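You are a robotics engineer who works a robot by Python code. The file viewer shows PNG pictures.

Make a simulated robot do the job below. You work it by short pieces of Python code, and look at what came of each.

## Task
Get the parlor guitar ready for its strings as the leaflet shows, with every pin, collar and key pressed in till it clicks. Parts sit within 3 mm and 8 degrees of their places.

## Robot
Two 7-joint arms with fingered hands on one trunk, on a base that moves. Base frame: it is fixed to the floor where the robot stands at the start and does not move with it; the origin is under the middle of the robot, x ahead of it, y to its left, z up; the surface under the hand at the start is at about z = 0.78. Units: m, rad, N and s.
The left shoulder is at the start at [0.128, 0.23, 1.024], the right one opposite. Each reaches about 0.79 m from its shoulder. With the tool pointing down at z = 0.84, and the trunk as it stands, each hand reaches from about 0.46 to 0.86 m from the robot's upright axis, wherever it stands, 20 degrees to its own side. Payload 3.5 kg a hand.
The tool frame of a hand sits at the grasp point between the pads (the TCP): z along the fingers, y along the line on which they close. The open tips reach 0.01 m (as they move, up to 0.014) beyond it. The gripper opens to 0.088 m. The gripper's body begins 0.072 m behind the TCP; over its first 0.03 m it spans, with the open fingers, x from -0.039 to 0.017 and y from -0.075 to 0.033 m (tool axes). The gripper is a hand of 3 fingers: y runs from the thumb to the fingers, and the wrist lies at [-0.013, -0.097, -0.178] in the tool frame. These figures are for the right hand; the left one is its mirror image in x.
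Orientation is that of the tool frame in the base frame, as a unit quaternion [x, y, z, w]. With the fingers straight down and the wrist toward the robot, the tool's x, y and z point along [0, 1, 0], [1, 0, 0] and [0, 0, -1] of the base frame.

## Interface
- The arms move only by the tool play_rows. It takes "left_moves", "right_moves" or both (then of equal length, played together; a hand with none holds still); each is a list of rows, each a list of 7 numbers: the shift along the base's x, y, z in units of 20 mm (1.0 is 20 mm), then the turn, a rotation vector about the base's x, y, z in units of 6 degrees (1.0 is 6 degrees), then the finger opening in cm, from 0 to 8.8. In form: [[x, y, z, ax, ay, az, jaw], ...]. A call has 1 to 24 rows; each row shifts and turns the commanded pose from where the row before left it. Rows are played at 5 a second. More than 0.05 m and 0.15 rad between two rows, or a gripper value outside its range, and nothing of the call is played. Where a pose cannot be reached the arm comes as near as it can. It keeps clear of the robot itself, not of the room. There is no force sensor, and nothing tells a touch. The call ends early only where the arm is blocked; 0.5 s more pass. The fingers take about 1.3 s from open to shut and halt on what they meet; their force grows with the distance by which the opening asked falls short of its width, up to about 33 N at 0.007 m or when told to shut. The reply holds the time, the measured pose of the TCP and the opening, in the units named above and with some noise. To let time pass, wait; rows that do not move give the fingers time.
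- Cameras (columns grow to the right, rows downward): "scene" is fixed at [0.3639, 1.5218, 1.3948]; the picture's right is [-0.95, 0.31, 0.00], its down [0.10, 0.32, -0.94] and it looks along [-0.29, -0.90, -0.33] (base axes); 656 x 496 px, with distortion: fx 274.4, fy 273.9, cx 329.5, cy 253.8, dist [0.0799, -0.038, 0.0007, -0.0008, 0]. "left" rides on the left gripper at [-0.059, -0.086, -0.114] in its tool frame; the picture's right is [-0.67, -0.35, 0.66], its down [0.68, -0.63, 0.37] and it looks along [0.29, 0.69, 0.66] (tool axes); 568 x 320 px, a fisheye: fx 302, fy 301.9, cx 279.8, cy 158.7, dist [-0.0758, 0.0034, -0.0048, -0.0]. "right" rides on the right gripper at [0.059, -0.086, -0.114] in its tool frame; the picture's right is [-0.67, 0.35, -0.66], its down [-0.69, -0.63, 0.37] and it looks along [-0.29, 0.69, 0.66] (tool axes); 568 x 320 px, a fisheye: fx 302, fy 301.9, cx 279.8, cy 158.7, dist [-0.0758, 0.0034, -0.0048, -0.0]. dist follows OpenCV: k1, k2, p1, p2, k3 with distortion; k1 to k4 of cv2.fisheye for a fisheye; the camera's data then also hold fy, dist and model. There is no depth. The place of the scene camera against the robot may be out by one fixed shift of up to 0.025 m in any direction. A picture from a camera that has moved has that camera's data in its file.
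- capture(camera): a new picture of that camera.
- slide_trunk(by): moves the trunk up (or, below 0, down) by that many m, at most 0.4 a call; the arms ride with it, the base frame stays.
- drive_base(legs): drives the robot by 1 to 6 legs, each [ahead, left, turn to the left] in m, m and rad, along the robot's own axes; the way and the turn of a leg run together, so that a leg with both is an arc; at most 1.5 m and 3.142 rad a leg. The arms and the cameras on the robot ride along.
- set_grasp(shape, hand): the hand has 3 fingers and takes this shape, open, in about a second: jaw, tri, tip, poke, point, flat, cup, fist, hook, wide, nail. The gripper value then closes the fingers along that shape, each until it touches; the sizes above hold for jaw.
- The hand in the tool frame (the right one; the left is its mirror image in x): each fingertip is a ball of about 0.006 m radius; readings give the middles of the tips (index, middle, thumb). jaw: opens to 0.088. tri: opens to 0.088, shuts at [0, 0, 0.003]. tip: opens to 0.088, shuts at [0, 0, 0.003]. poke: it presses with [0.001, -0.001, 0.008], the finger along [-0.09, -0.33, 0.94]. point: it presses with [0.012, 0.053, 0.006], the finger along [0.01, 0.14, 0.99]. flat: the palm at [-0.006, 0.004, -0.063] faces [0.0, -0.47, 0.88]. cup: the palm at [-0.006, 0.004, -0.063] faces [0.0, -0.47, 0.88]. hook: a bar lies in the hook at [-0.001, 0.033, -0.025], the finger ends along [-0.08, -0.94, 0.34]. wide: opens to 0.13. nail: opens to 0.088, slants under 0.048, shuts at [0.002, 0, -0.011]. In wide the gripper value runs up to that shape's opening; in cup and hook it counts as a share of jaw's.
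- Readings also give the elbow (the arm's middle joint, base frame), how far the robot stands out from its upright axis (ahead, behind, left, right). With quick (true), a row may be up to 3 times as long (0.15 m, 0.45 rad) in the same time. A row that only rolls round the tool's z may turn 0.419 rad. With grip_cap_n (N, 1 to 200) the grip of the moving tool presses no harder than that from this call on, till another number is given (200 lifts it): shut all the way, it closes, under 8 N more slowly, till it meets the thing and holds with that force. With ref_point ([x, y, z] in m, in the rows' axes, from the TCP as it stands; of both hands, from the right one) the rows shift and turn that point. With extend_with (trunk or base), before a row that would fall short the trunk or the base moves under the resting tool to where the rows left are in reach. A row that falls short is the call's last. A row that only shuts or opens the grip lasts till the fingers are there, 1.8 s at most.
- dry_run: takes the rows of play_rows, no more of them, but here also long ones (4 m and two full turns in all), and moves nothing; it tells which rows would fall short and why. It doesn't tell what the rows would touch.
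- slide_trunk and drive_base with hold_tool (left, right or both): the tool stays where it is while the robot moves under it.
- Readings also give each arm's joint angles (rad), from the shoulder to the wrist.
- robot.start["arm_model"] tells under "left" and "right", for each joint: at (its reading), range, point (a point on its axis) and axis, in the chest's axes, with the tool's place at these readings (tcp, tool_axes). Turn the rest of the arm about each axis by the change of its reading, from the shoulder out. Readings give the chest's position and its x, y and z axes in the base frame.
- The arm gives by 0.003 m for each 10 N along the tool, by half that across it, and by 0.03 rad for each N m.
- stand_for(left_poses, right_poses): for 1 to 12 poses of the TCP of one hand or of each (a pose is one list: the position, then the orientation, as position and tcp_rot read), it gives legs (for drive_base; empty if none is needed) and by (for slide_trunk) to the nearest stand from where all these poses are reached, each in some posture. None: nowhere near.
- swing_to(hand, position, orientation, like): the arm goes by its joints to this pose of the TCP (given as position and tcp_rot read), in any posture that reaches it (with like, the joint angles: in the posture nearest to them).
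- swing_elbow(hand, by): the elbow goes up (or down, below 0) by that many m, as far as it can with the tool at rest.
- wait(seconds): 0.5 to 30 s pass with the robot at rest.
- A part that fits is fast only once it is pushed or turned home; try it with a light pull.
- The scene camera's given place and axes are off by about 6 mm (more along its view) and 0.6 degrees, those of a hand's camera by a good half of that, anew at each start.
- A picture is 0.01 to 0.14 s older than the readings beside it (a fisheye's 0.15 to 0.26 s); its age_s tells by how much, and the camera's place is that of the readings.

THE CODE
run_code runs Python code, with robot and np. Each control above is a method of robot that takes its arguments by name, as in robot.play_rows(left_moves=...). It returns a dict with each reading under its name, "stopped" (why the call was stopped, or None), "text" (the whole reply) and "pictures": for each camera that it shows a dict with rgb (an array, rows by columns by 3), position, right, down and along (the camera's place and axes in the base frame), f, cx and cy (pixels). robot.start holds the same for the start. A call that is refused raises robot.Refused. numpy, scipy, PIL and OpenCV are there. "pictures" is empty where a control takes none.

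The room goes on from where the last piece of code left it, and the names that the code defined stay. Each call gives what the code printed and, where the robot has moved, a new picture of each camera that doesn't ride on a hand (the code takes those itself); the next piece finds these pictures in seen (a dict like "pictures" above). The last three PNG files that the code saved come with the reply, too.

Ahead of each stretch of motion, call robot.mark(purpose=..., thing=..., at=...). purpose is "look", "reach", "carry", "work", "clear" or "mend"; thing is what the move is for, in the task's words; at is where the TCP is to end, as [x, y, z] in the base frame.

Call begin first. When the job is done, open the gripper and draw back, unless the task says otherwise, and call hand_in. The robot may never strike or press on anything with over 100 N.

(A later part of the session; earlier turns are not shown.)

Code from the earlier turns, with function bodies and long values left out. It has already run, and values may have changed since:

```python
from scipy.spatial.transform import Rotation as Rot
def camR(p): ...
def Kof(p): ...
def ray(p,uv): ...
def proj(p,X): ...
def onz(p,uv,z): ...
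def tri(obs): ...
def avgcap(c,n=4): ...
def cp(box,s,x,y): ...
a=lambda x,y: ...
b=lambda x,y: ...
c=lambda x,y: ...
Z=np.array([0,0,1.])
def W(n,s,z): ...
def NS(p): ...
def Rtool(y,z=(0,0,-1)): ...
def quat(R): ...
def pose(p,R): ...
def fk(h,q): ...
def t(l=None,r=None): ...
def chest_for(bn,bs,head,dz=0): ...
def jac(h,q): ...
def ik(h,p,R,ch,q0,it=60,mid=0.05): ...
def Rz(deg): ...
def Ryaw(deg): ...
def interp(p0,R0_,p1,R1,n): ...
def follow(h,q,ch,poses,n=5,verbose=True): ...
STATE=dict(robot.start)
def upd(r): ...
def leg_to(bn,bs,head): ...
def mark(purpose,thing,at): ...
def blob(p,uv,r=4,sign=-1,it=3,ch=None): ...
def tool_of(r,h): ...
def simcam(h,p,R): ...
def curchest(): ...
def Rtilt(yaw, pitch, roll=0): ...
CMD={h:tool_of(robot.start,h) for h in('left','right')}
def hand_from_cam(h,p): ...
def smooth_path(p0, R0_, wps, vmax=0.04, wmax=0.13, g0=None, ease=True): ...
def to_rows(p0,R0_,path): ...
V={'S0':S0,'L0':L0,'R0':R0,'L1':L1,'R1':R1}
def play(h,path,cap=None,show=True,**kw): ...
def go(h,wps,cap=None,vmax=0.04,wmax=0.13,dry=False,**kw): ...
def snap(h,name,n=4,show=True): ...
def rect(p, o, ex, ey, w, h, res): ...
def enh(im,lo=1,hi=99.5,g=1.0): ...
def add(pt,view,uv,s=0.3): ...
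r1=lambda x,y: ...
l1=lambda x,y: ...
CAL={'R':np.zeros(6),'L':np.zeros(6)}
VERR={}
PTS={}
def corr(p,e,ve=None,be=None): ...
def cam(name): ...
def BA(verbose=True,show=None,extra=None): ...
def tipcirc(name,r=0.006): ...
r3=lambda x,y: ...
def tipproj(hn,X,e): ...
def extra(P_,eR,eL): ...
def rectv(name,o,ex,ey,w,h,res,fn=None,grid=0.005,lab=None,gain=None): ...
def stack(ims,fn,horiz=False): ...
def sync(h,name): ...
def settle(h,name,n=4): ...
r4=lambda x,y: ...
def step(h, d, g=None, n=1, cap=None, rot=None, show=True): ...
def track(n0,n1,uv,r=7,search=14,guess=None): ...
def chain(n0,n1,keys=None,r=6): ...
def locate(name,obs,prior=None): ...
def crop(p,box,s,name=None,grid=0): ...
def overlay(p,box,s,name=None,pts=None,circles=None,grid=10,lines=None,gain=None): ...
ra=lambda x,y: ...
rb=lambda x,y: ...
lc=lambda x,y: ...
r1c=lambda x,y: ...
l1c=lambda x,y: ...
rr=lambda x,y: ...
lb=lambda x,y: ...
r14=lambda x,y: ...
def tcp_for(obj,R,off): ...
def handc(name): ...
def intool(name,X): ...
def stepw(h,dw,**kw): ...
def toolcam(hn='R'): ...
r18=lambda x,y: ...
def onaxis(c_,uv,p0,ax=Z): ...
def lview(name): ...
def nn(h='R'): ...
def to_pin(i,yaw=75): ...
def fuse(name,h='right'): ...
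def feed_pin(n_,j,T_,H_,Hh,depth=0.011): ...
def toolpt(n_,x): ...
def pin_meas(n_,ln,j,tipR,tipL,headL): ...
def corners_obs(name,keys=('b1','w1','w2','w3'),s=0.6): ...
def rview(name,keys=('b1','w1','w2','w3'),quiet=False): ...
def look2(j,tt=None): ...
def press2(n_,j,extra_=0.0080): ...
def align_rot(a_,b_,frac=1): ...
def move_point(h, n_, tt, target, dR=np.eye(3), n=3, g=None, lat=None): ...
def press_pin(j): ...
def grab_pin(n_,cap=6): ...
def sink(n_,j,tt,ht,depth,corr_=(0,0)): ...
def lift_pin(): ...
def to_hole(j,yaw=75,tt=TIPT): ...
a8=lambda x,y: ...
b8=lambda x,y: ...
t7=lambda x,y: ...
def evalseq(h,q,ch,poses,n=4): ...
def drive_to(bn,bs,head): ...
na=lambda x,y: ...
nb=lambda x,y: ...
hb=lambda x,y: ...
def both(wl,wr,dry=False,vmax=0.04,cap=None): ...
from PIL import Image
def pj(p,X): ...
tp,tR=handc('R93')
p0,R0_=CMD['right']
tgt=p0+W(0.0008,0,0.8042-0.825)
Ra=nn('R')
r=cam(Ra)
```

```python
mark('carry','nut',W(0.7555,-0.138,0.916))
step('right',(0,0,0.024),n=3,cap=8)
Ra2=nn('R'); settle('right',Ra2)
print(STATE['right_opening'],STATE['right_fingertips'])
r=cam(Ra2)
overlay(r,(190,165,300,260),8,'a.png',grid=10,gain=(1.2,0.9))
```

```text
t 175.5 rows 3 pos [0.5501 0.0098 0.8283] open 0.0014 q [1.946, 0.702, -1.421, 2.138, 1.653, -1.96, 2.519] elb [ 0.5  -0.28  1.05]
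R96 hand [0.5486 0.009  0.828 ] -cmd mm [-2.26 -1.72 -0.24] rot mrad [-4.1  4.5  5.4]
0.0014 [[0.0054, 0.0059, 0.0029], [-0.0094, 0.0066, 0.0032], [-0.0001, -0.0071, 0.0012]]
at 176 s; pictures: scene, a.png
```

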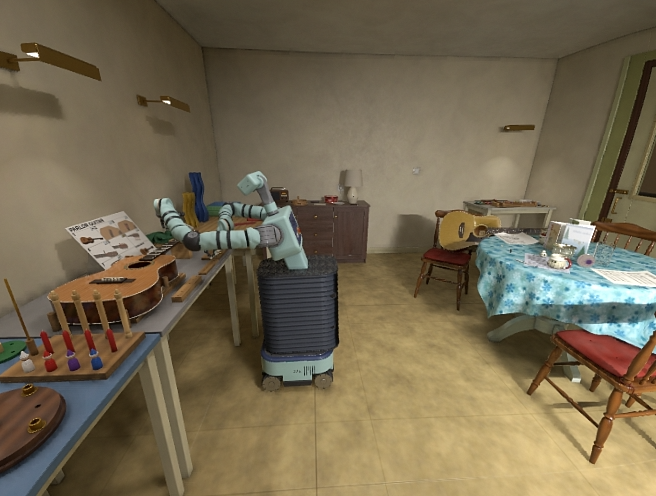

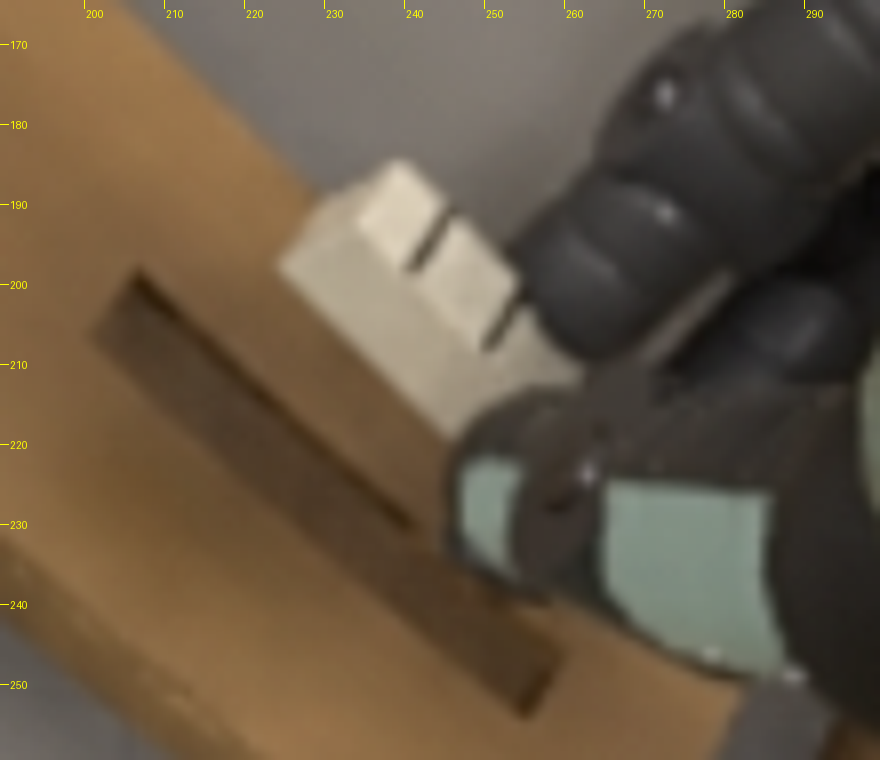

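```python
qR=np.array(STATE['right_joint angles'])
wps=[(W(0.572,-0.035,0.885),Ryaw(18),0.06),(W(0.66,-0.118,0.938),Ryaw(58),0.06),(W(0.7555+0.001,-0.137,0.936),Ryaw(90),0.06)]
print(np.round(Ryaw(90),3), NS(Ryaw(90)[:,0]),NS(Ryaw(90)[:,1]))
follow('right',qR,curchest(),[('w%d'%i,w[0],w[1]) for i,w in enumerate(wps)])
go('right',wps,dry=True)
```

```text
[[-0.969  0.245  0.   ]
 [ 0.245  0.969  0.   ]
 [ 0.     0.    -1.   ]] [-1.  0.  0.] [0. 1. 0.]
   w0 [ 1.92  1.   -1.28  2.19  1.62 -1.64  1.87] 0.0 0.32 0.33 [ 0.47 -0.36  1.07]
   w1 [ 1.7   1.15 -0.95  1.7   2.12 -1.4   0.34] 0.0 0.38 0.75 [ 0.44 -0.42  1.04]
   w2 [ 1.79  0.63 -0.55  0.64  2.33 -2.14 -0.4 ] 0.0 0.52 0.54 [ 0.5  -0.28  1.02]
14 every row is in reach
right fingertips at the last pose, as now bent (base frame): [[0.695, -0.311, 0.932], [0.709, -0.315, 0.932], [0.696, -0.326, 0.933]]
at 176 s; pictures: scene
```

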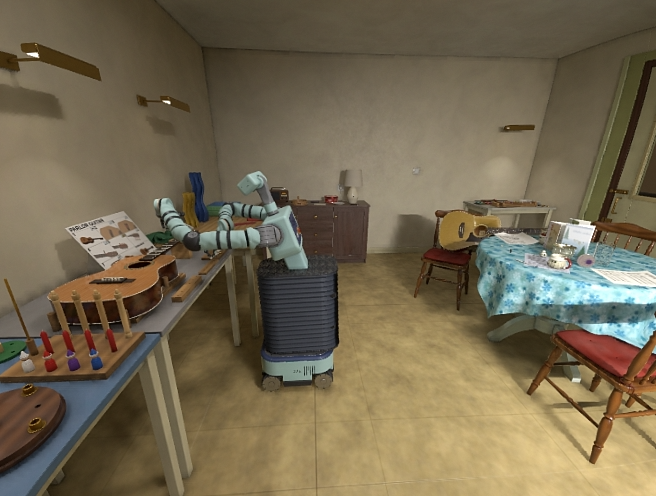

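```python
go('right',wps)
Ra=nn('R'); settle('right',Ra); La=nn('L'); snap('left',La)
print(STATE['right_opening'],STATE['right_fingertips'])
r=cam(Ra); l=cam(La)
def full(nme,fn,s=2):
    Image.fromarray(np.clip(V[nme]['rgb'],0,255).astype(np.uint8)).resize((568*s,320*s),Image.LANCZOS).save(fn)
full(Ra,'a.png'); full(La,'b.png')
overlay(r,(170,165,310,290),7,'c.png',grid=10,gain=(1.4,0.8))
```

```text
t 179.9 rows 14 pos [ 0.7552 -0.1374  0.9352] open 0.0014 q [1.82, 0.719, -0.794, 0.724, 2.485, -2.002, -0.449] elb [ 0.49 -0.3   1.03]
R97 hand [ 0.7552 -0.1365  0.9362] -cmd mm [-1.34  0.53  0.24] rot mrad [ 3.9 -3.4  4. ]
L98 hand [0.7644 0.0033 0.9916] -cmd mm [-0.58 -1.68  1.63] rot mrad [-2.1  0.5  5.1]
0.0014 [[0.0054, 0.0059, 0.0029], [-0.0094, 0.0066, 0.0032], [-0.0001, -0.0071, 0.0012]]
at 180 s; pictures: scene, a.png, b.png, c.png
```

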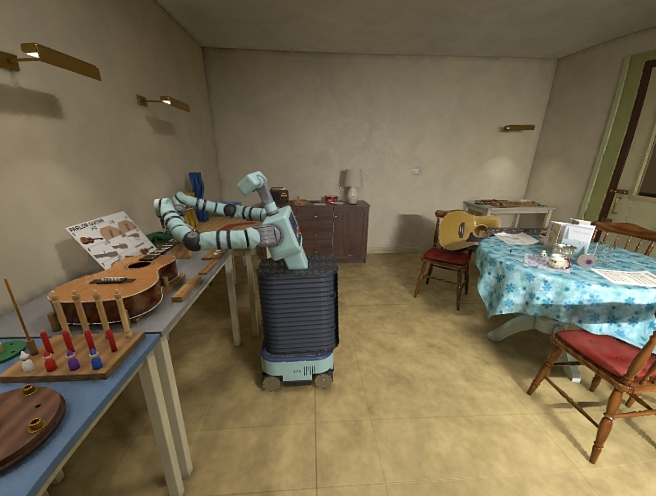

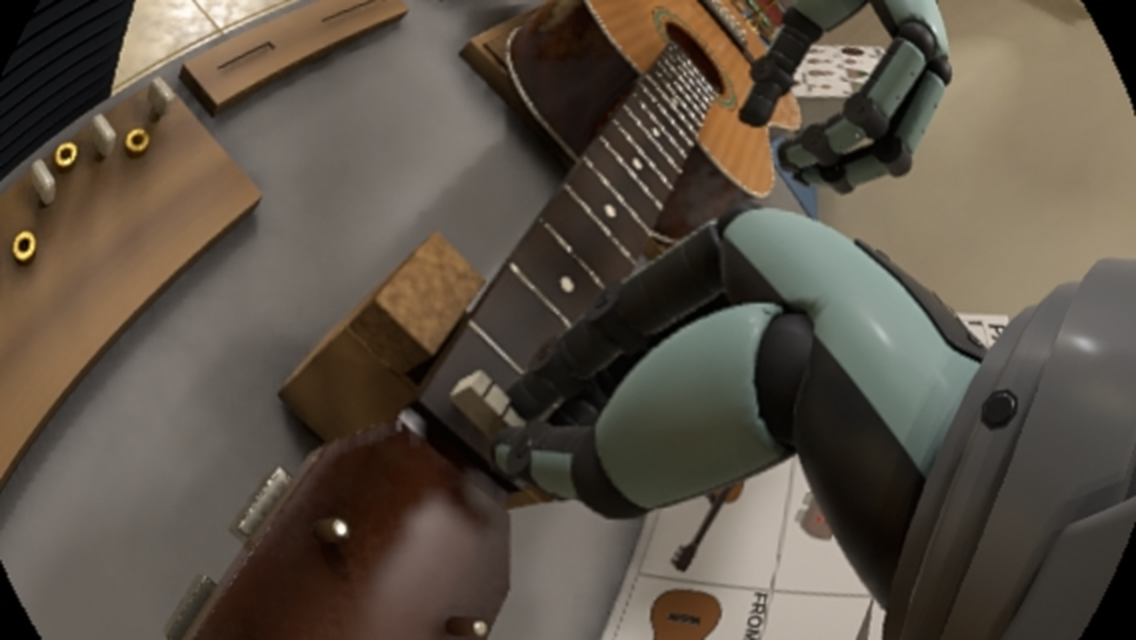

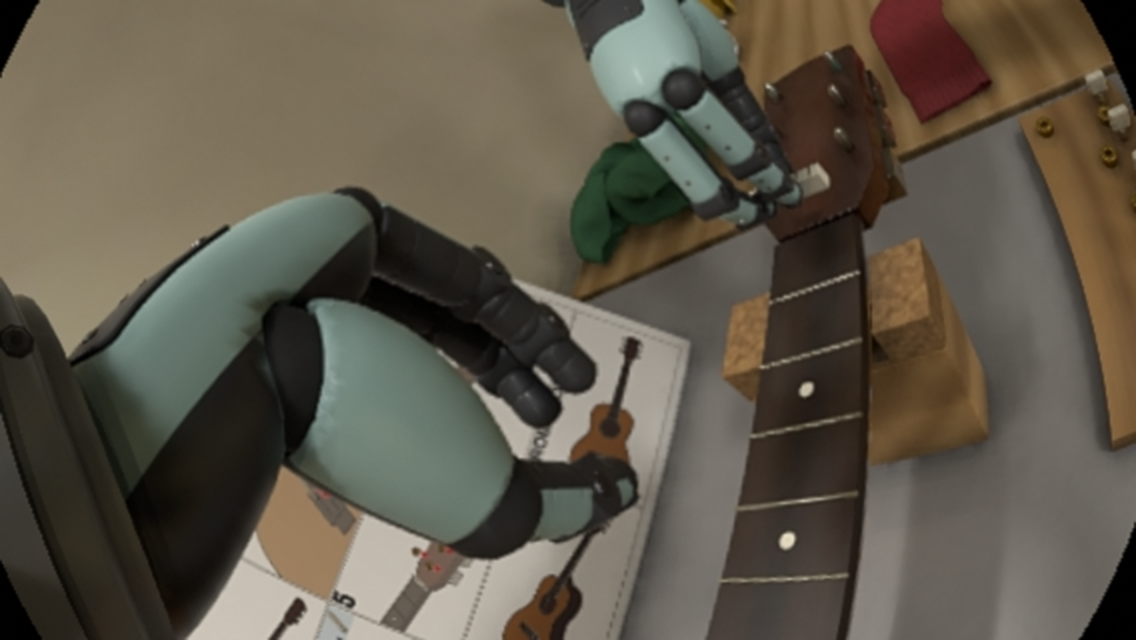

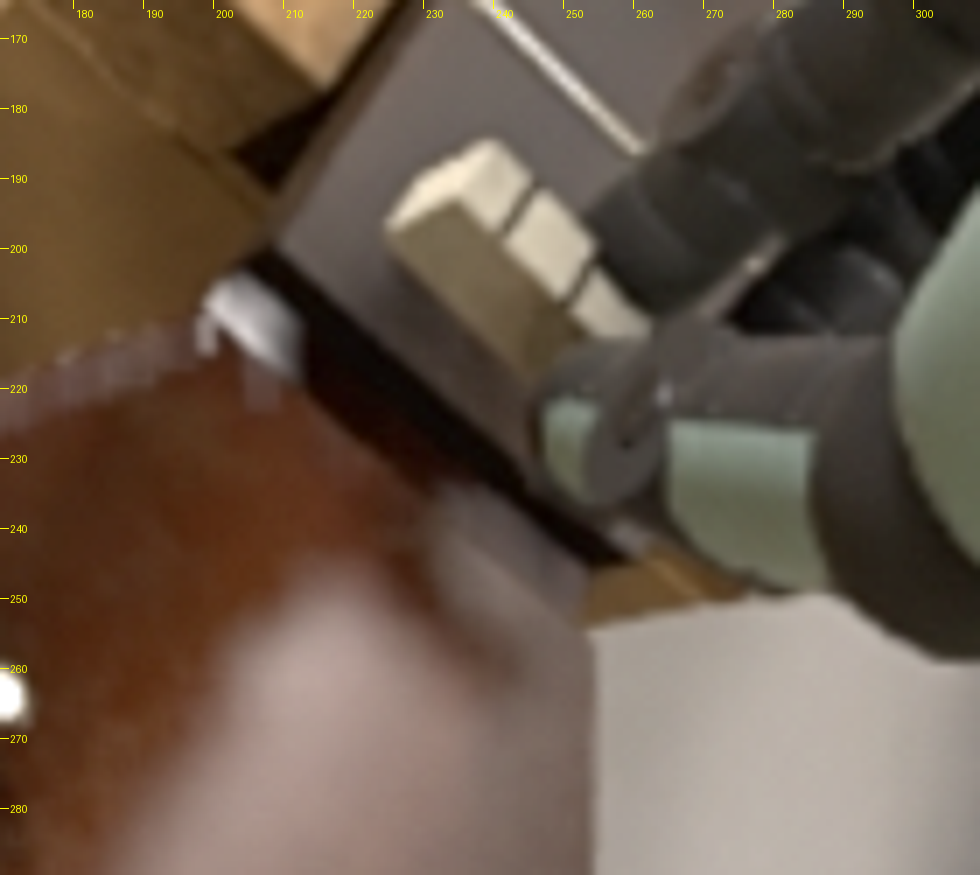

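```python
overlay(r,(185,185,275,265),11,'a.png',grid=10,gain=(3.0,0.6))
overlay(r,(100,225,270,320),6,'b.png',grid=10,gain=(1.6,0.7),pts=[pj(r,PTS[k]) for k in ['pN0','pF0','tN0','tN1']])
overlay(l,(365,55,445,135),11,'c.png',grid=10,gain=(1.6,0.7),pts=[pj(l,PTS[k]) for k in ['pN0','pF0']])
for k in ['d5','d7','d9','d12','col0','col1','col2','rk1','rk2','key0','key1','key2']:
    print(k,np.round(pj(r,PTS[k]),1),np.round(pj(l,PTS[k]),1))
```

```text
d5 [304.8 104.7] [390.7 269.3]
d7 [318.5  81.3] [374.  343.5]
d9 [327.8  65.6] [353.1 405.3]
d12 [337.2  49.7] [322.7 466.4]
col0 [69.6 69.8] [594.4 158.6]
col1 [33.6 77.4] [595.1 123.3]
col2 [ 13.1 122.3] [569.4  99.2]
rk1 [92.4 32. ] [619.7 206.5]
rk2 [110.4  52.4] [600.  220.5]
key0 [81.4 47.3] [605.3 167.4]
key1 [52.8 66.7] [595.3 133.6]
key2 [22.9 90. ] [583.4 103.9]
at 180 s; pictures: a.png, b.png, c.png
```

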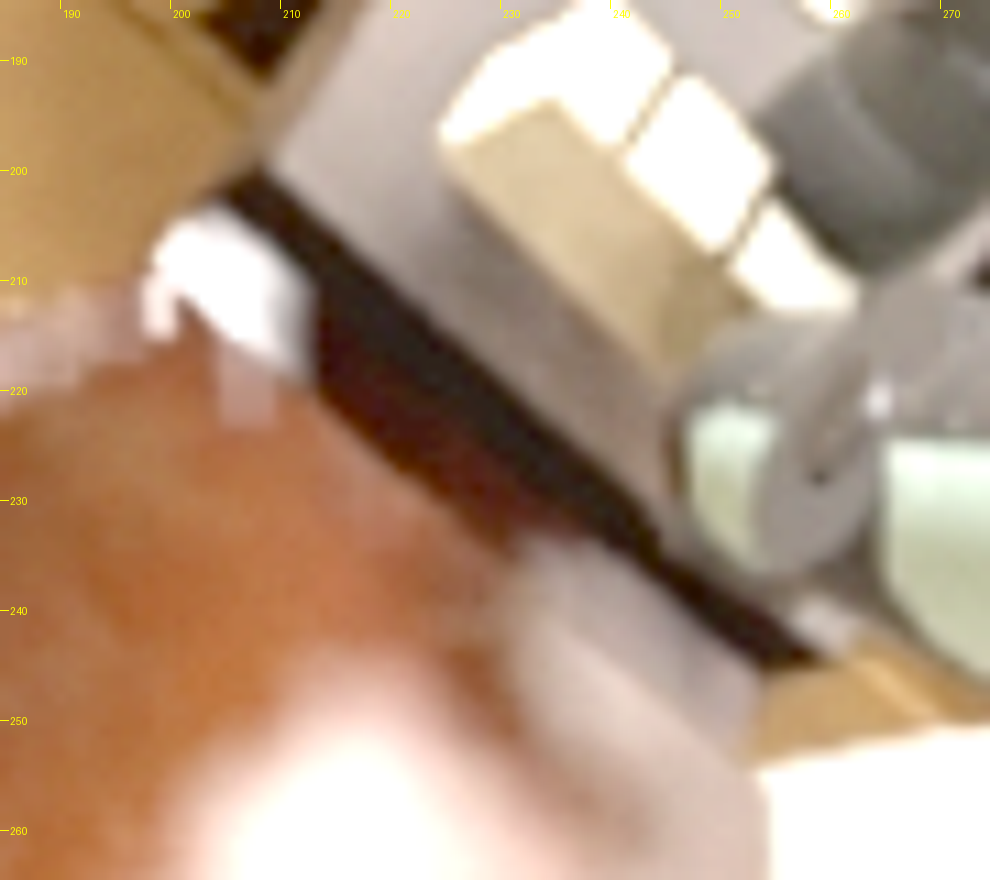

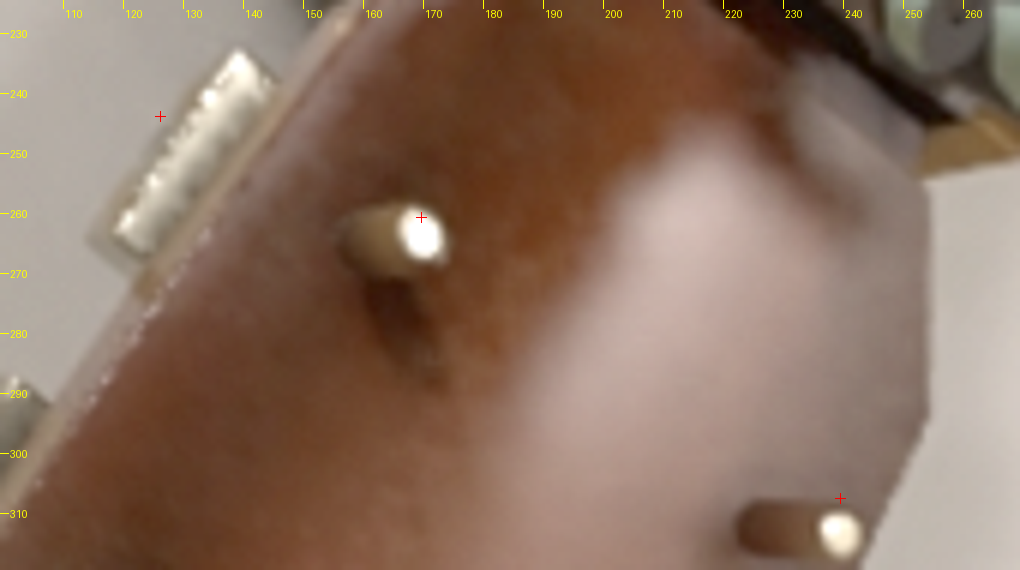

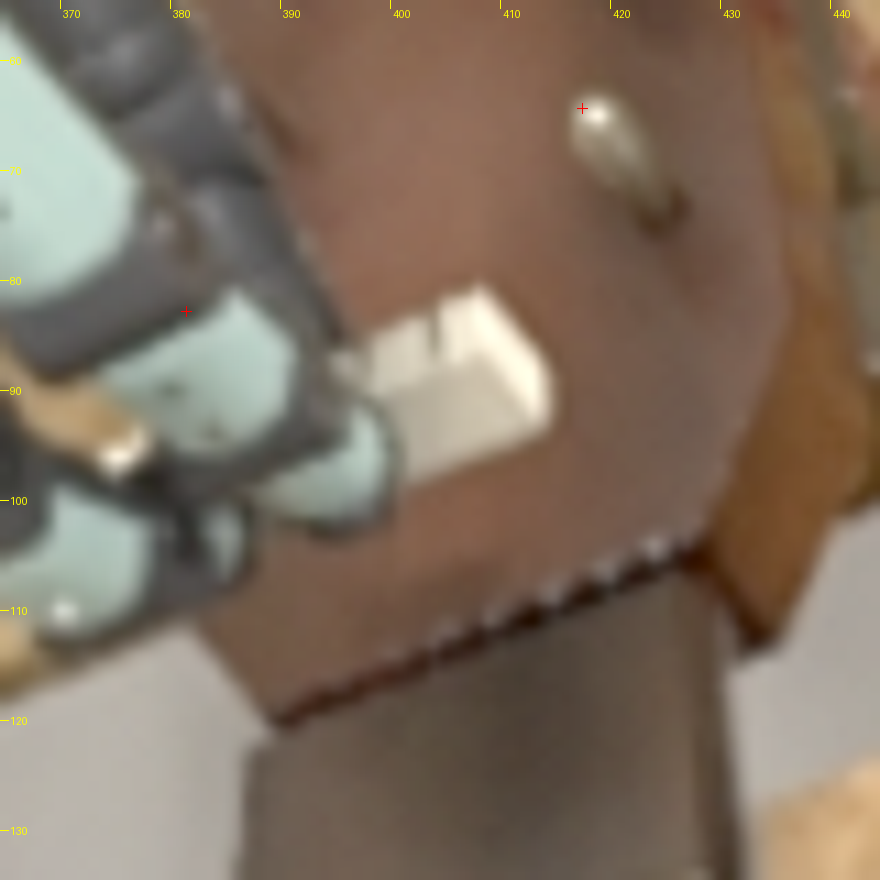

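```python
print(Ra,La)
for k,uv in [('d3',(283.5,142.3)),('d5',(305,105.5)),('d7',(318.7,81.7)),('d9',(327.8,66))]:
    b=blob(V[Ra],uv,5 if k in('d3','d5') else 4,1); print(k,b); add(k,Ra,b,0.3)
for v in ['L94',La]:
    for k,uv in [('d3',(403.3,194.3)),('d5',(393.5,269.7))]:
        b=blob(V[v],uv,7,1); print(v,k,b); add(k,v,b,0.3)
for k,uv in dict(pN0=(170,263.3),pF0=(239.6,313.6),fbN=(208.8,199.7),fbF=(260.3,244.2),hsN=(199.9,210.6),hsF=(252.8,254.5)).items(): add(k,Ra,uv,0.5)
for k,uv in dict(pN0=(418.4,65.2),fbN=(427.3,106.7),fbF=(387,122.7),hsN=(428,103),hsF=(389,119)).items(): add(k,La,uv,0.6)
for k,uv in dict(pN0=(418.3,65),pN1=(415.5,43.5),pN2=(412.7,26.8),pF0=(382.2,82.3),pF1=(383,60.8),pF2=(383.3,42.3),fbN=(427.3,106.5),fbF=(387,122.5)).items(): add(k,'L94',uv,0.6)
add('nL','R93',(215.7,197.7),0.5); add('rk1','R93',(269,287.5),0.7)
overlay(r,(0,20,130,140),7,'a.png',grid=10,pts=[pj(r,PTS[k]) for k in ['col0','col1','col2','rk1','rk2','key0','key1','key2']])
BA(verbose=False,show=False,extra=extra)
for k in ['d3','d5','pN0','pN1','pN2','pF0','pF1','pF2','fbN','fbF','hsN','hsF']: print(k,np.round(NS(PTS[k]),4))
for v in [Ra,La,'L94','R93']: print(v,np.round(VERR[v]*1000,2))
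print(CAL)
```

```text
R97 L98
d3 (np.float64(283.04214757393044), np.float64(141.7782945736434))
d5 (np.float64(304.64834334187213), np.float64(104.98635199260909))
d7 (np.float64(318.183363087064), np.float64(81.47668909640208))
d9 (np.float64(327.61104354171727), np.float64(65.79518365361226))
L94 d3 (np.float64(402.74009034074174), np.float64(193.8116046392371))
L94 d5 (np.float64(393.2900758725341), np.float64(269.1351593323217))
L98 d3 (np.float64(402.77203495086405), np.float64(194.19506242782126))
L98 d5 (np.float64(393.2444570392202), np.float64(269.76860878107766))
d3 [ 0.7553 -0.0527  0.9053]
d5 [0.7553 0.0047 0.9055]
pN0 [ 0.7323 -0.1834  0.9151]
pN1 [ 0.7321 -0.2247  0.9147]
pN2 [ 0.7321 -0.2647  0.915 ]
pF0 [ 0.7787 -0.1838  0.9147]
pF1 [ 0.7786 -0.2253  0.9142]
pF2 [ 0.7783 -0.2653  0.9153]
fbN [ 0.7334 -0.1344  0.9041]
fbF [ 0.7768 -0.1344  0.9048]
hsN [ 0.7336 -0.1422  0.9012]
hsF [ 0.7769 -0.142   0.9017]
R97 [-0.2   0.56 -0.16  0.37 -0.11 -1.31]
L98 [ 0.66 -0.26  0.19 -0.1  -0.22  0.18]
L94 [ 0.6  -0.3   0.17  0.41 -0.33  0.03]
R93 [ 0.32  1.29 -0.23  0.13 -0.03 -0.03]
{'R': array([ 0.0014, -0.0001, -0.0014, -0.0018, -0.0002, -0.0005]), 'L': array([ 0.0003,  0.0008,  0.0095, -0.0073,  0.005 , -0.0006])}
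at 180 s; pictures: a.png
```

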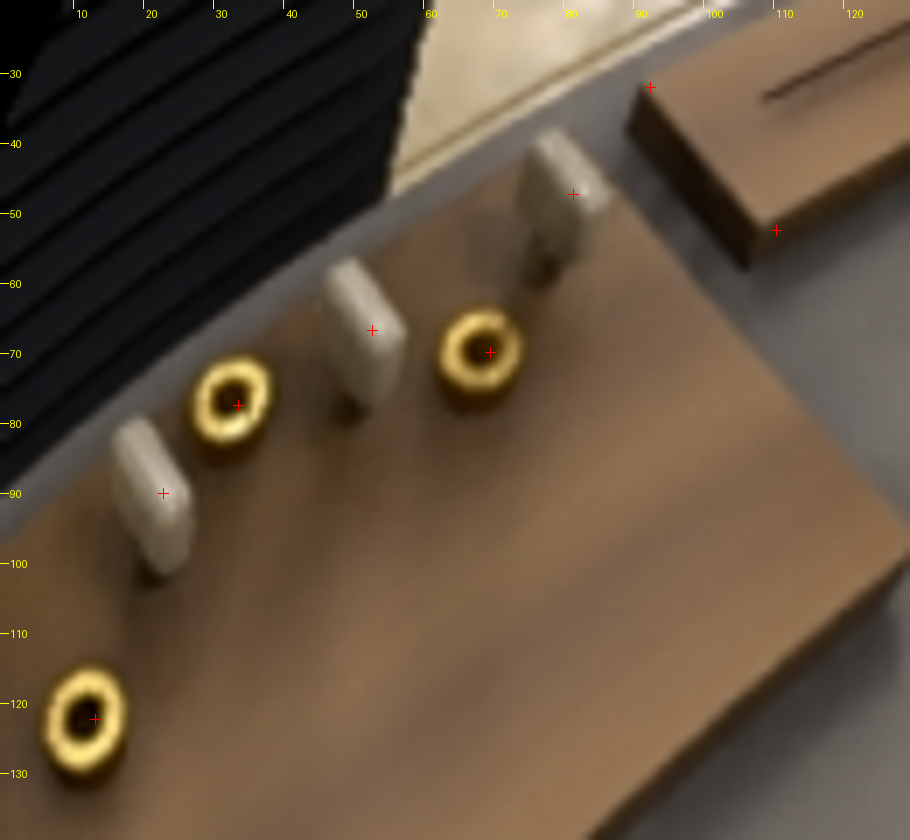

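```python
for k,uv in dict(col0=(68.1,69.5),col1=(32.7,76.5),col2=(11.6,122.2),key0=(80.5,43.8),key1=(51.8,62.8),key2=(21.5,85.8),rk1=(91.3,31.3),rk2=(108.5,51.5)).items():
    if not k.startswith('key'): add(k,Ra,uv,0.5)
BA(verbose=False,show=False,extra=extra)
r=cam(Ra); l=cam(La)
print('floor near',onaxis(r,(204.3,203.3),PTS['fbN'],Z),'far',onaxis(r,(253.3,245.3),PTS['fbF'],Z))
for k in ['fbN','fbF','hsN','hsF','col0','col1','col2','pN0','pF0']: print(k,np.round(NS(PTS[k]),4))
nutobs={'t+':((239.5,184),(408,86.5)),'t-':((234.3,193),(408.3,80.3)),'b-':((224.3,197.3),(414.7,88)),'b+':((229.5,189.3),(414,94)),'g1+':((246.5,190.5),(404.3,87.5)),'g1-':((241.5,198.3),(404,82.5))}
for k,(a_,b_) in nutobs.items():
    X,e=tri([(r,a_),(l,b_)]); print(k,np.round(NS(X),4),np.round(intool(Ra,X)*1000,1),e)
tp,tR=handc(Ra); print(NS(tp),NS(tR[:,0]),NS(tR[:,1]))
overlay(r,(215,175,275,225),16,'a.png',grid=5,gain=(1.1,0.9))
```

```text
floor near (np.float64(-0.005966996693504791), array([ 0.0007, -0.0005,  0.    ])) far (np.float64(-0.007295884686138118), array([-0.0002,  0.0004,  0.    ]))
fbN [ 0.7335 -0.1344  0.9042]
fbF [ 0.7768 -0.1344  0.9048]
hsN [ 0.7337 -0.1422  0.9013]
hsF [ 0.7769 -0.142   0.9018]
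col0 [ 0.5625 -0.0888  0.8036]
col1 [ 0.5421 -0.1266  0.8038]
col2 [ 0.5675 -0.1712  0.8037]
pN0 [ 0.7323 -0.1833  0.9152]
pF0 [ 0.7786 -0.1837  0.9149]
t+ [ 0.7354 -0.1324  0.9332] [19.6  3.4  2.4] [array([0.8, 0.4]), array([ 0.5, -0.1])]
t- [ 0.7349 -0.1394  0.9339] [20.1 -3.6  1.7] [array([-0., -0.]), array([-0.,  0.])]
b- [ 0.7345 -0.1391  0.9244] [20.6 -3.4 11.2] [array([-0.4, -0.2]), array([-0.2,  0. ])]
b+ [ 0.7352 -0.1325  0.9238] [19.8  3.3 11.8] [array([0.6, 0.3]), array([ 0.4, -0.1])]
g1+ [ 0.7396 -0.1329  0.9337] [15.4  2.8  2. ] [array([-0.3, -0.2]), array([-0.2,  0. ])]
g1- [ 0.7394 -0.139   0.9341] [15.6 -3.2  1.5] [array([-0.2, -0.1]), array([-0.1,  0. ])]
[ 0.755  -0.1357  0.9357] [-1.     -0.0028 -0.0051] [-0.0028  1.      0.0046]
at 180 s; pictures: a.png
```

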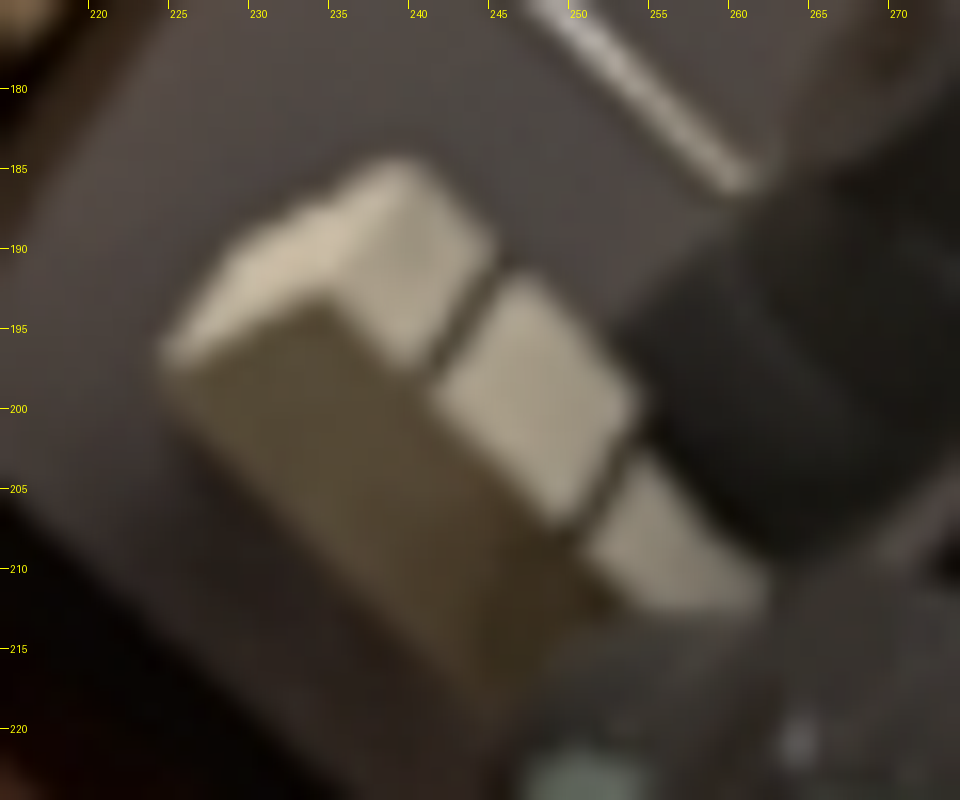

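```python
tc=toolcam('R')
def tool_onz(uv,z,hn='R'):
    c_=toolcam(hn); d=ray(c_,uv).reshape(3); t=(z-c_['position'][2])/d[2]; return c_['position']+t*d
for uv in [(224.3,197.5),(235,208.5),(245,218.5)]: print('bottom-',np.round(tool_onz(uv,0.0113)*1000,1))
for uv in [(234.3,193),(241.3,198.7),(250,207.7),(254,211.3)]: print('top-',np.round(tool_onz(uv,0.0018)*1000,1))
for uv in [(239.7,184),(246.3,190.5),(255,200)]: print('top+',np.round(tool_onz(uv,0.0018)*1000,1))
step('right',(-0.0018,-0.0022,-0.0177),n=3)
Ra=nn('R'); settle('right',Ra); La=nn('L'); snap('left',La)
r=cam(Ra); l=cam(La)
overlay(r,(195,165,285,255),10,'a.png',grid=10,gain=(1.8,0.7),pts=[pj(r,PTS[k]) for k in ['fbN','fbF','hsN','hsF']])
overlay(l,(365,60,445,135),11,'b.png',grid=10,gain=(1.6,0.7),pts=[pj(l,PTS[k]) for k in ['fbN','fbF','hsN','hsF']])
```

```text
bottom- [20.3 -3.3 11.3]
bottom- [12.1 -4.  11.3]
bottom- [ 4.4 -4.5 11.3]
top- [20.1 -3.6  1.8]
top- [15.4 -3.2  1.8]
top- [ 8.9 -3.7  1.8]
top- [ 6.  -3.7  1.8]
top+ [20.2  2.8  1.8]
top+ [15.3  2.7  1.8]
top+ [8.6 2.  1.8]
t 181.3 rows 3 pos [ 0.7545 -0.1409  0.9177] open 0.0014 q [1.768, 0.737, -0.787, 0.787, 2.461, -1.963, -0.459] elb [ 0.49 -0.31  1.02]
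R99 hand [ 0.7528 -0.1391  0.9191] -cmd mm [-1.95  0.12  0.77] rot mrad [ 3.3 -3.2  4.4]
L100 hand [0.7644 0.0033 0.9916] -cmd mm [-0.57 -1.66  1.62] rot mrad [-2.   0.5  5.3]
at 182 s; pictures: scene, a.png, b.png
```

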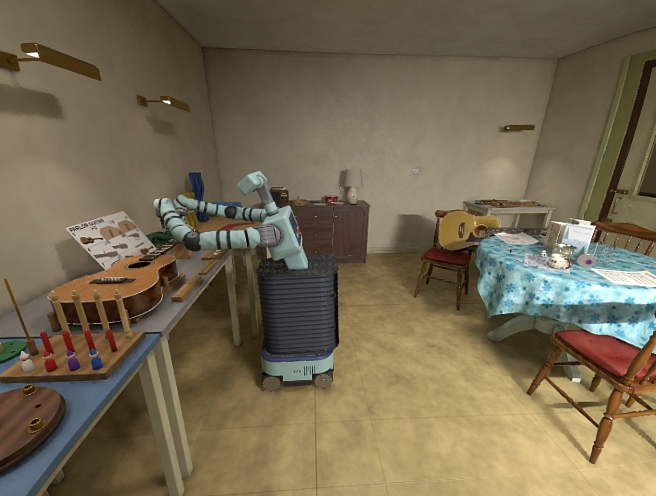

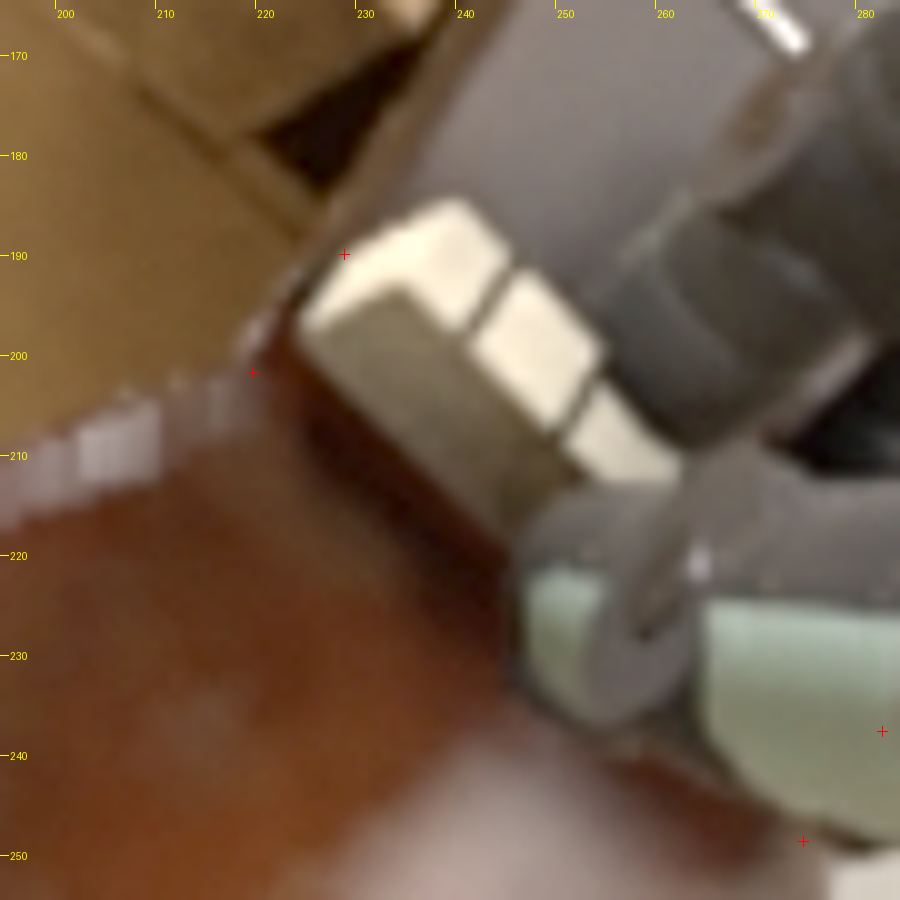

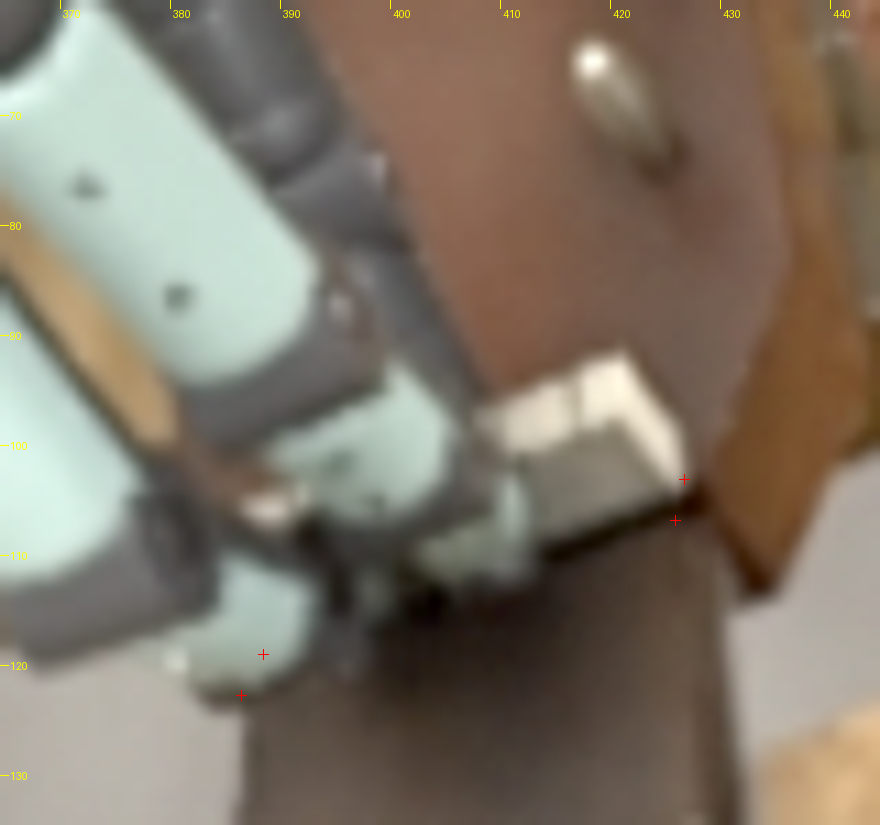

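```python
from scipy.ndimage import map_coordinates, gaussian_filter
def gray(p): return np.asarray(p['rgb'],float).mean(2)
def edgefit(p,a,b,n=12,half=2.5,sign=0,img=None):
    g=gray(p) if img is None else img
    a=np.array(a,float);b=np.array(b,float); t=(b-a)/np.linalg.norm(b-a); nr=np.array([-t[1],t[0]])
    out=[]
    for f in np.linspace(0,1,n):
        c_=a+f*(b-a); ss=np.linspace(-half,half,41)
        prof=np.mean([map_coordinates(g,[(c_+k*t)[1]+ss*nr[1],(c_+k*t)[0]+ss*nr[0]],order=3) for k in (-0.7,0,0.7)],0)
        d=np.gradient(prof); d=np.abs(d) if sign==0 else sign*d
        w=np.clip(d-0.5*d.max(),0,None); out.append(c_+nr*(w@ss)/w.sum())
    return np.array(out)
for v in ['R95','R96','R97','R99']:
    for nm_,a_,b_,z in [('bot-',(227,200.3),(242,215.3),0.0113),('top-',(236,194.5),(239.5,197.5),0.0018),('top- 2',(243,200.7),(248.5,206),0.0018),('top- 3',(252,209.5),(254,211.3),0.0018),('top+',(241,185.5),(244.5,189),0.0018),('top+ 2',(248.5,192.5),(253,197.5),0.0018)]:
        e=edgefit(V[v],a_,b_,n=8 if nm_=='bot-' else 3); X=np.array([tool_onz(u,z) for u in e])*1000
        print(v,nm_,'x',np.round(X[:,0].mean(),1),'y',np.round(X[:,1].mean(),2), 'slope deg',np.round(np.degrees(np.polyfit(X[:,0],X[:,1],1)[0]),1) if nm_=='bot-' else '')
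for v in ['L98','L100']:
    pass
e1=edgefit(V['L100'],(424.5,105),(415,108.5),n=8,half=2,sign=0); print(np.polyfit(e1[:,0],e1[:,1],1))
e2=edgefit(V['L94'],(425,107.5),(395,119.3),n=12,half=1.5); print(np.polyfit(e2[:,0],e2[:,1],1))
e3=edgefit(V['L98'],(412.5,94.7),(402,98.6),n=8,half=2); print(np.polyfit(e3[:,0],e3[:,1],1))
X=np.array([NS(onz(cam('L98'),u,0.924)[0]) for u in e3]); print('L98 app yaw',np.degrees(np.polyfit(X[:,0],X[:,1],1)[0]),X.mean(0))
X=np.array([NS(onz(cam('L100'),u,0.9063)[0]) for u in e1]); print('L100 app yaw',np.degrees(np.polyfit(X[:,0],X[:,1],1)[0]),X.mean(0))
X=np.array([NS(onz(cam('L94'),u,0.9045)[0]) for u in e2]); print('fb app yaw',np.degrees(np.polyfit(X[:,0],X[:,1],1)[0]),X.mean(0))
e4=edgefit(V['R97'],(212,203),(243,230),n=12,half=2); X=np.array([NS(onz(cam('R97'),u,0.9045)[0]) for u in e4]); print('fb R97 app yaw',np.degrees(np.polyfit(X[:,0],X[:,1],1)[0]),X.mean(0))
```

```text
R95 bot- x 12.5 y -4.05 slope deg 1.7
R95 top- x 17.8 y -4.27 slope deg 
R95 top- 2 x 12.3 y -4.45 slope deg 
R95 top- 3 x 6.9 y -4.56 slope deg 
R95 top+ x 18.1 y 1.61 slope deg 
R95 top+ 2 x 12.2 y 1.66 slope deg 
R96 bot- x 12.6 y -4.1 slope deg 3.8
R96 top- x 17.7 y -3.19 slope deg 
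R96 top- 2 x 12.2 y -4.1 slope deg 
R96 top- 3 x 6.9 y -4.32 slope deg 
R96 top+ x 17.9 y 2.5 slope deg 
R96 top+ 2 x 12.1 y 2.19 slope deg 
R97 bot- x 12.6 y -4.43 slope deg 3.6
R97 top- x 17.7 y -3.31 slope deg 
R97 top- 2 x 12.1 y -3.59 slope deg 
R97 top- 3 x 6.8 y -3.9 slope deg 
R97 top+ x 17.9 y 2.67 slope deg 
R97 top+ 2 x 12.0 y 2.4 slope deg 
R99 bot- x 12.6 y -4.4 slope deg 3.2
R99 top- x 17.7 y -3.29 slope deg 
R99 top- 2 x 12.1 y -3.61 slope deg 
R99 top- 3 x 6.8 y -3.91 slope deg 
R99 top+ x 17.9 y 2.73 slope deg 
R99 top+ 2 x 12.0 y 2.43 slope deg 
[ -0.3891 269.8085]
[ -0.4079 279.9915]
[ -0.4113 263.7416]
L98 app yaw -2.539225014826957 [ 0.7426 -0.1334  0.924 ]
L100 app yaw -2.1863870618183374 [ 0.739  -0.1356  0.9063]
fb app yaw -0.6438832486685105 [ 0.7517 -0.1351  0.9045]
fb R97 app yaw 0.03132251412378399 [ 0.749  -0.1345  0.9045]
at 182 s; pictures: none, as the robot has not moved
```

```python
r=cam(Ra)
o={}
for k,rad,sg in [('d3',6,1),('d5',5,1),('d7',4,1),('d9',4,1),('pN0',6,1)]:
    u=pj(r,PTS[k]); b=np.array(blob(V[Ra],u,rad,sg)); print(k,np.round(u,1),np.round(b,1)); o[k]=b
for k in ['col0','col1','col2']:
    u=pj(r,PTS[k]); t_=track('R97',Ra,pj(cam('R97'),PTS[k]),7,4,u); print(k,np.round(u,1),t_)
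overlay(r,(120,230,290,320),5,'a.png',grid=10,pts=[pj(r,PTS[k]) for k in ['pN0','pF0']])
overlay(r,(0,40,130,160),6,'b.png',grid=10,pts=[pj(r,PTS[k]) for k in ['col0','col1','col2','rk1','rk2']])
```

```text
d3 [301.9 132.5] [302.4 132.6]
d5 [320.7  96.6] [321.1  96.5]
d7 [332.4  74.1] [332.3  74.2]
d9 [340.3  59.2] [340.5  59.5]
pN0 [191.  258.1] [191.6 259.9]
col0 [74.7 58.9] (array([73.9846, 58.6124]), 0.901063859462738)
col1 [36.9 65.6] (array([36.0346, 65.4318]), 0.9137556552886963)
col2 [ 14.1 112.1] (array([ 13.1757, 112.2511]), 0.9240956902503967)
at 182 s; pictures: a.png, b.png
```

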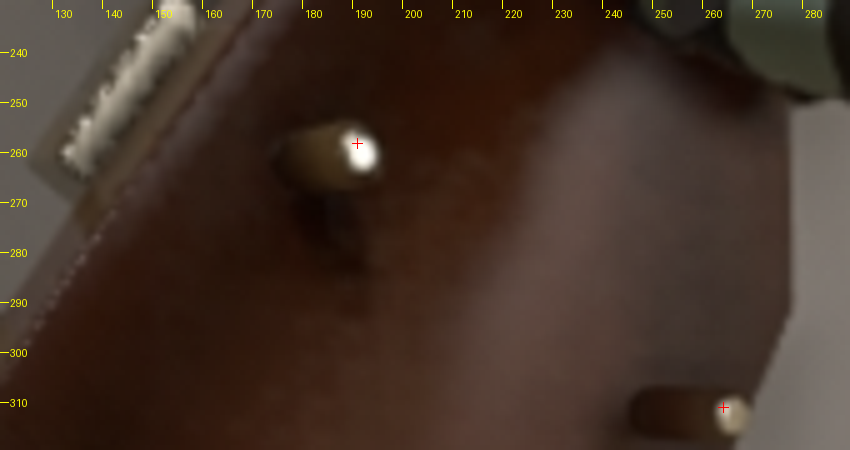

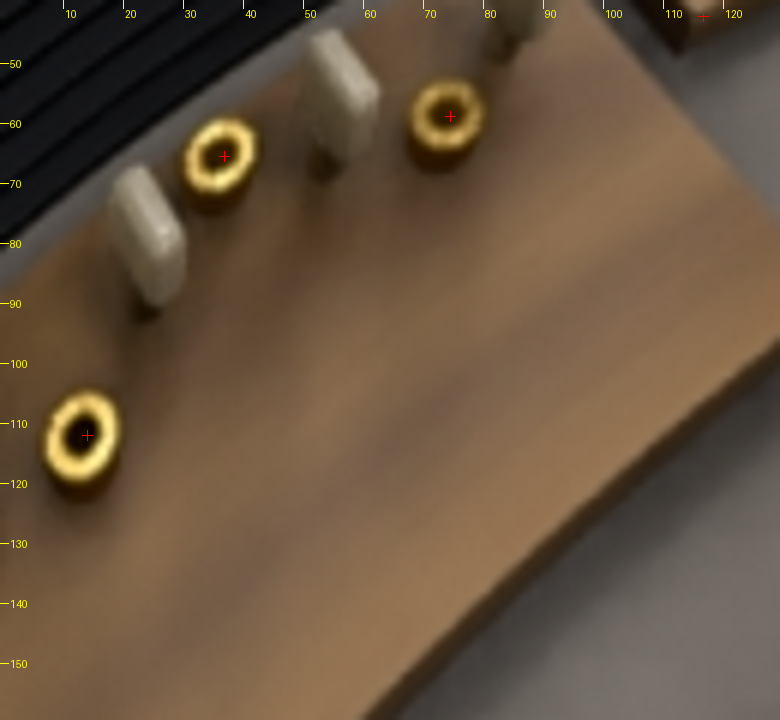

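```python
o.update(col0=(74,58.6),col1=(36,65.4),col2=(13.2,112.2),pF0=(265.5,312.6))
for k,uv in o.items(): add(k,Ra,uv,0.4)
BA(verbose=False,show=False,extra=extra)
tp,tR=handc(Ra); print(NS(tp),NS(CMD['right'][0]),np.round(VERR[Ra]*1000,2))
for x in [(0.020,-0.0005,0.0115),(-0.0022,-0.0015,0.0115),(-0.024,-0.0025,0.0115)]: print(np.round(NS(toolpt(Ra,x)),4))
print([np.round(NS(PTS[k]),4) for k in ['fbN','fbF','hsN','hsF']])
X,e=tri([(cam(Ra),(234.3,193)),(cam('L100'),(421,91.3))]); print('t-',NS(X),e, intool(Ra,X))
X,e=tri([(cam(Ra),(229.5,189.3)),(cam('L100'),(426.5,104.5))]); print('b+',NS(X),e, intool(Ra,X))
```

```text
[ 0.7526 -0.1386  0.9184] [ 0.7547 -0.1392  0.9183] [-0.03  0.51 -0.63  0.86 -1.13 -0.77]
[ 0.7326 -0.1391  0.9069]
[ 0.7549 -0.14    0.9069]
[ 0.7767 -0.141   0.907 ]
[array([ 0.7337, -0.1345,  0.9042]), array([ 0.7769, -0.1345,  0.9049]), array([ 0.7338, -0.1423,  0.9013]), array([ 0.7771, -0.1421,  0.9018])]
t- [ 0.7321 -0.1421  0.9161] [array([-1. , -0.5]), array([-0.6,  0.1])] [ 0.0205 -0.0034  0.0022]
b+ [ 0.7323 -0.1352  0.9059] [array([-0.6, -0.3]), array([-0.4,  0.1])] [0.0203 0.0035 0.0124]
at 182 s; pictures: none, as the robot has not moved
```

```python
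p0,R0_=CMD['right']; R1_=Rot.from_euler('z',2.5,degrees=True).as_matrix()@R0_
p1=p0+W(0.0008,0.0013,-0.0010); p2=p1+W(0,0,-0.0020); p3=p2+W(0,0,-0.0020)
play('right',[(p1,R1_,0.06),(p1,R1_,0.06),(p2,R1_,0.06),(p3,R1_,0.06)])
Ra=nn('R'); settle('right',Ra); La=nn('L'); snap('left',La)
r=cam(Ra); l=cam(La)
print(STATE['right_fingertips'])
overlay(r,(195,165,285,255),10,'a.png',grid=10,gain=(1.8,0.7),pts=[pj(r,PTS[k]) for k in ['fbN','fbF','hsN','hsF']])
overlay(l,(375,70,445,135),12,'b.png',grid=10,gain=(1.6,0.7),pts=[pj(l,PTS[k]) for k in ['fbN','fbF','hsN','hsF']])
```

```text
t 182.8 rows 4 pos [ 0.7535 -0.1393  0.9133] open 0.0027 q [1.782, 0.705, -0.784, 0.723, 2.478, -2.004, -0.503] elb [ 0.5  -0.3   1.02]
R101 hand [ 0.7533 -0.1369  0.9142] -cmd mm [-2.23  0.95  0.88] rot mrad [ 7.1 -0.9  2.1]
L102 hand [0.7642 0.0035 0.9916] -cmd mm [-0.81 -1.53  1.64] rot mrad [-2.3  0.5  5.3]
[[0.0048, 0.0051, 0.0036], [-0.0089, 0.0048, 0.0032], [0.0003, -0.0085, 0.0022]]
at 183 s; pictures: scene, a.png, b.png
```

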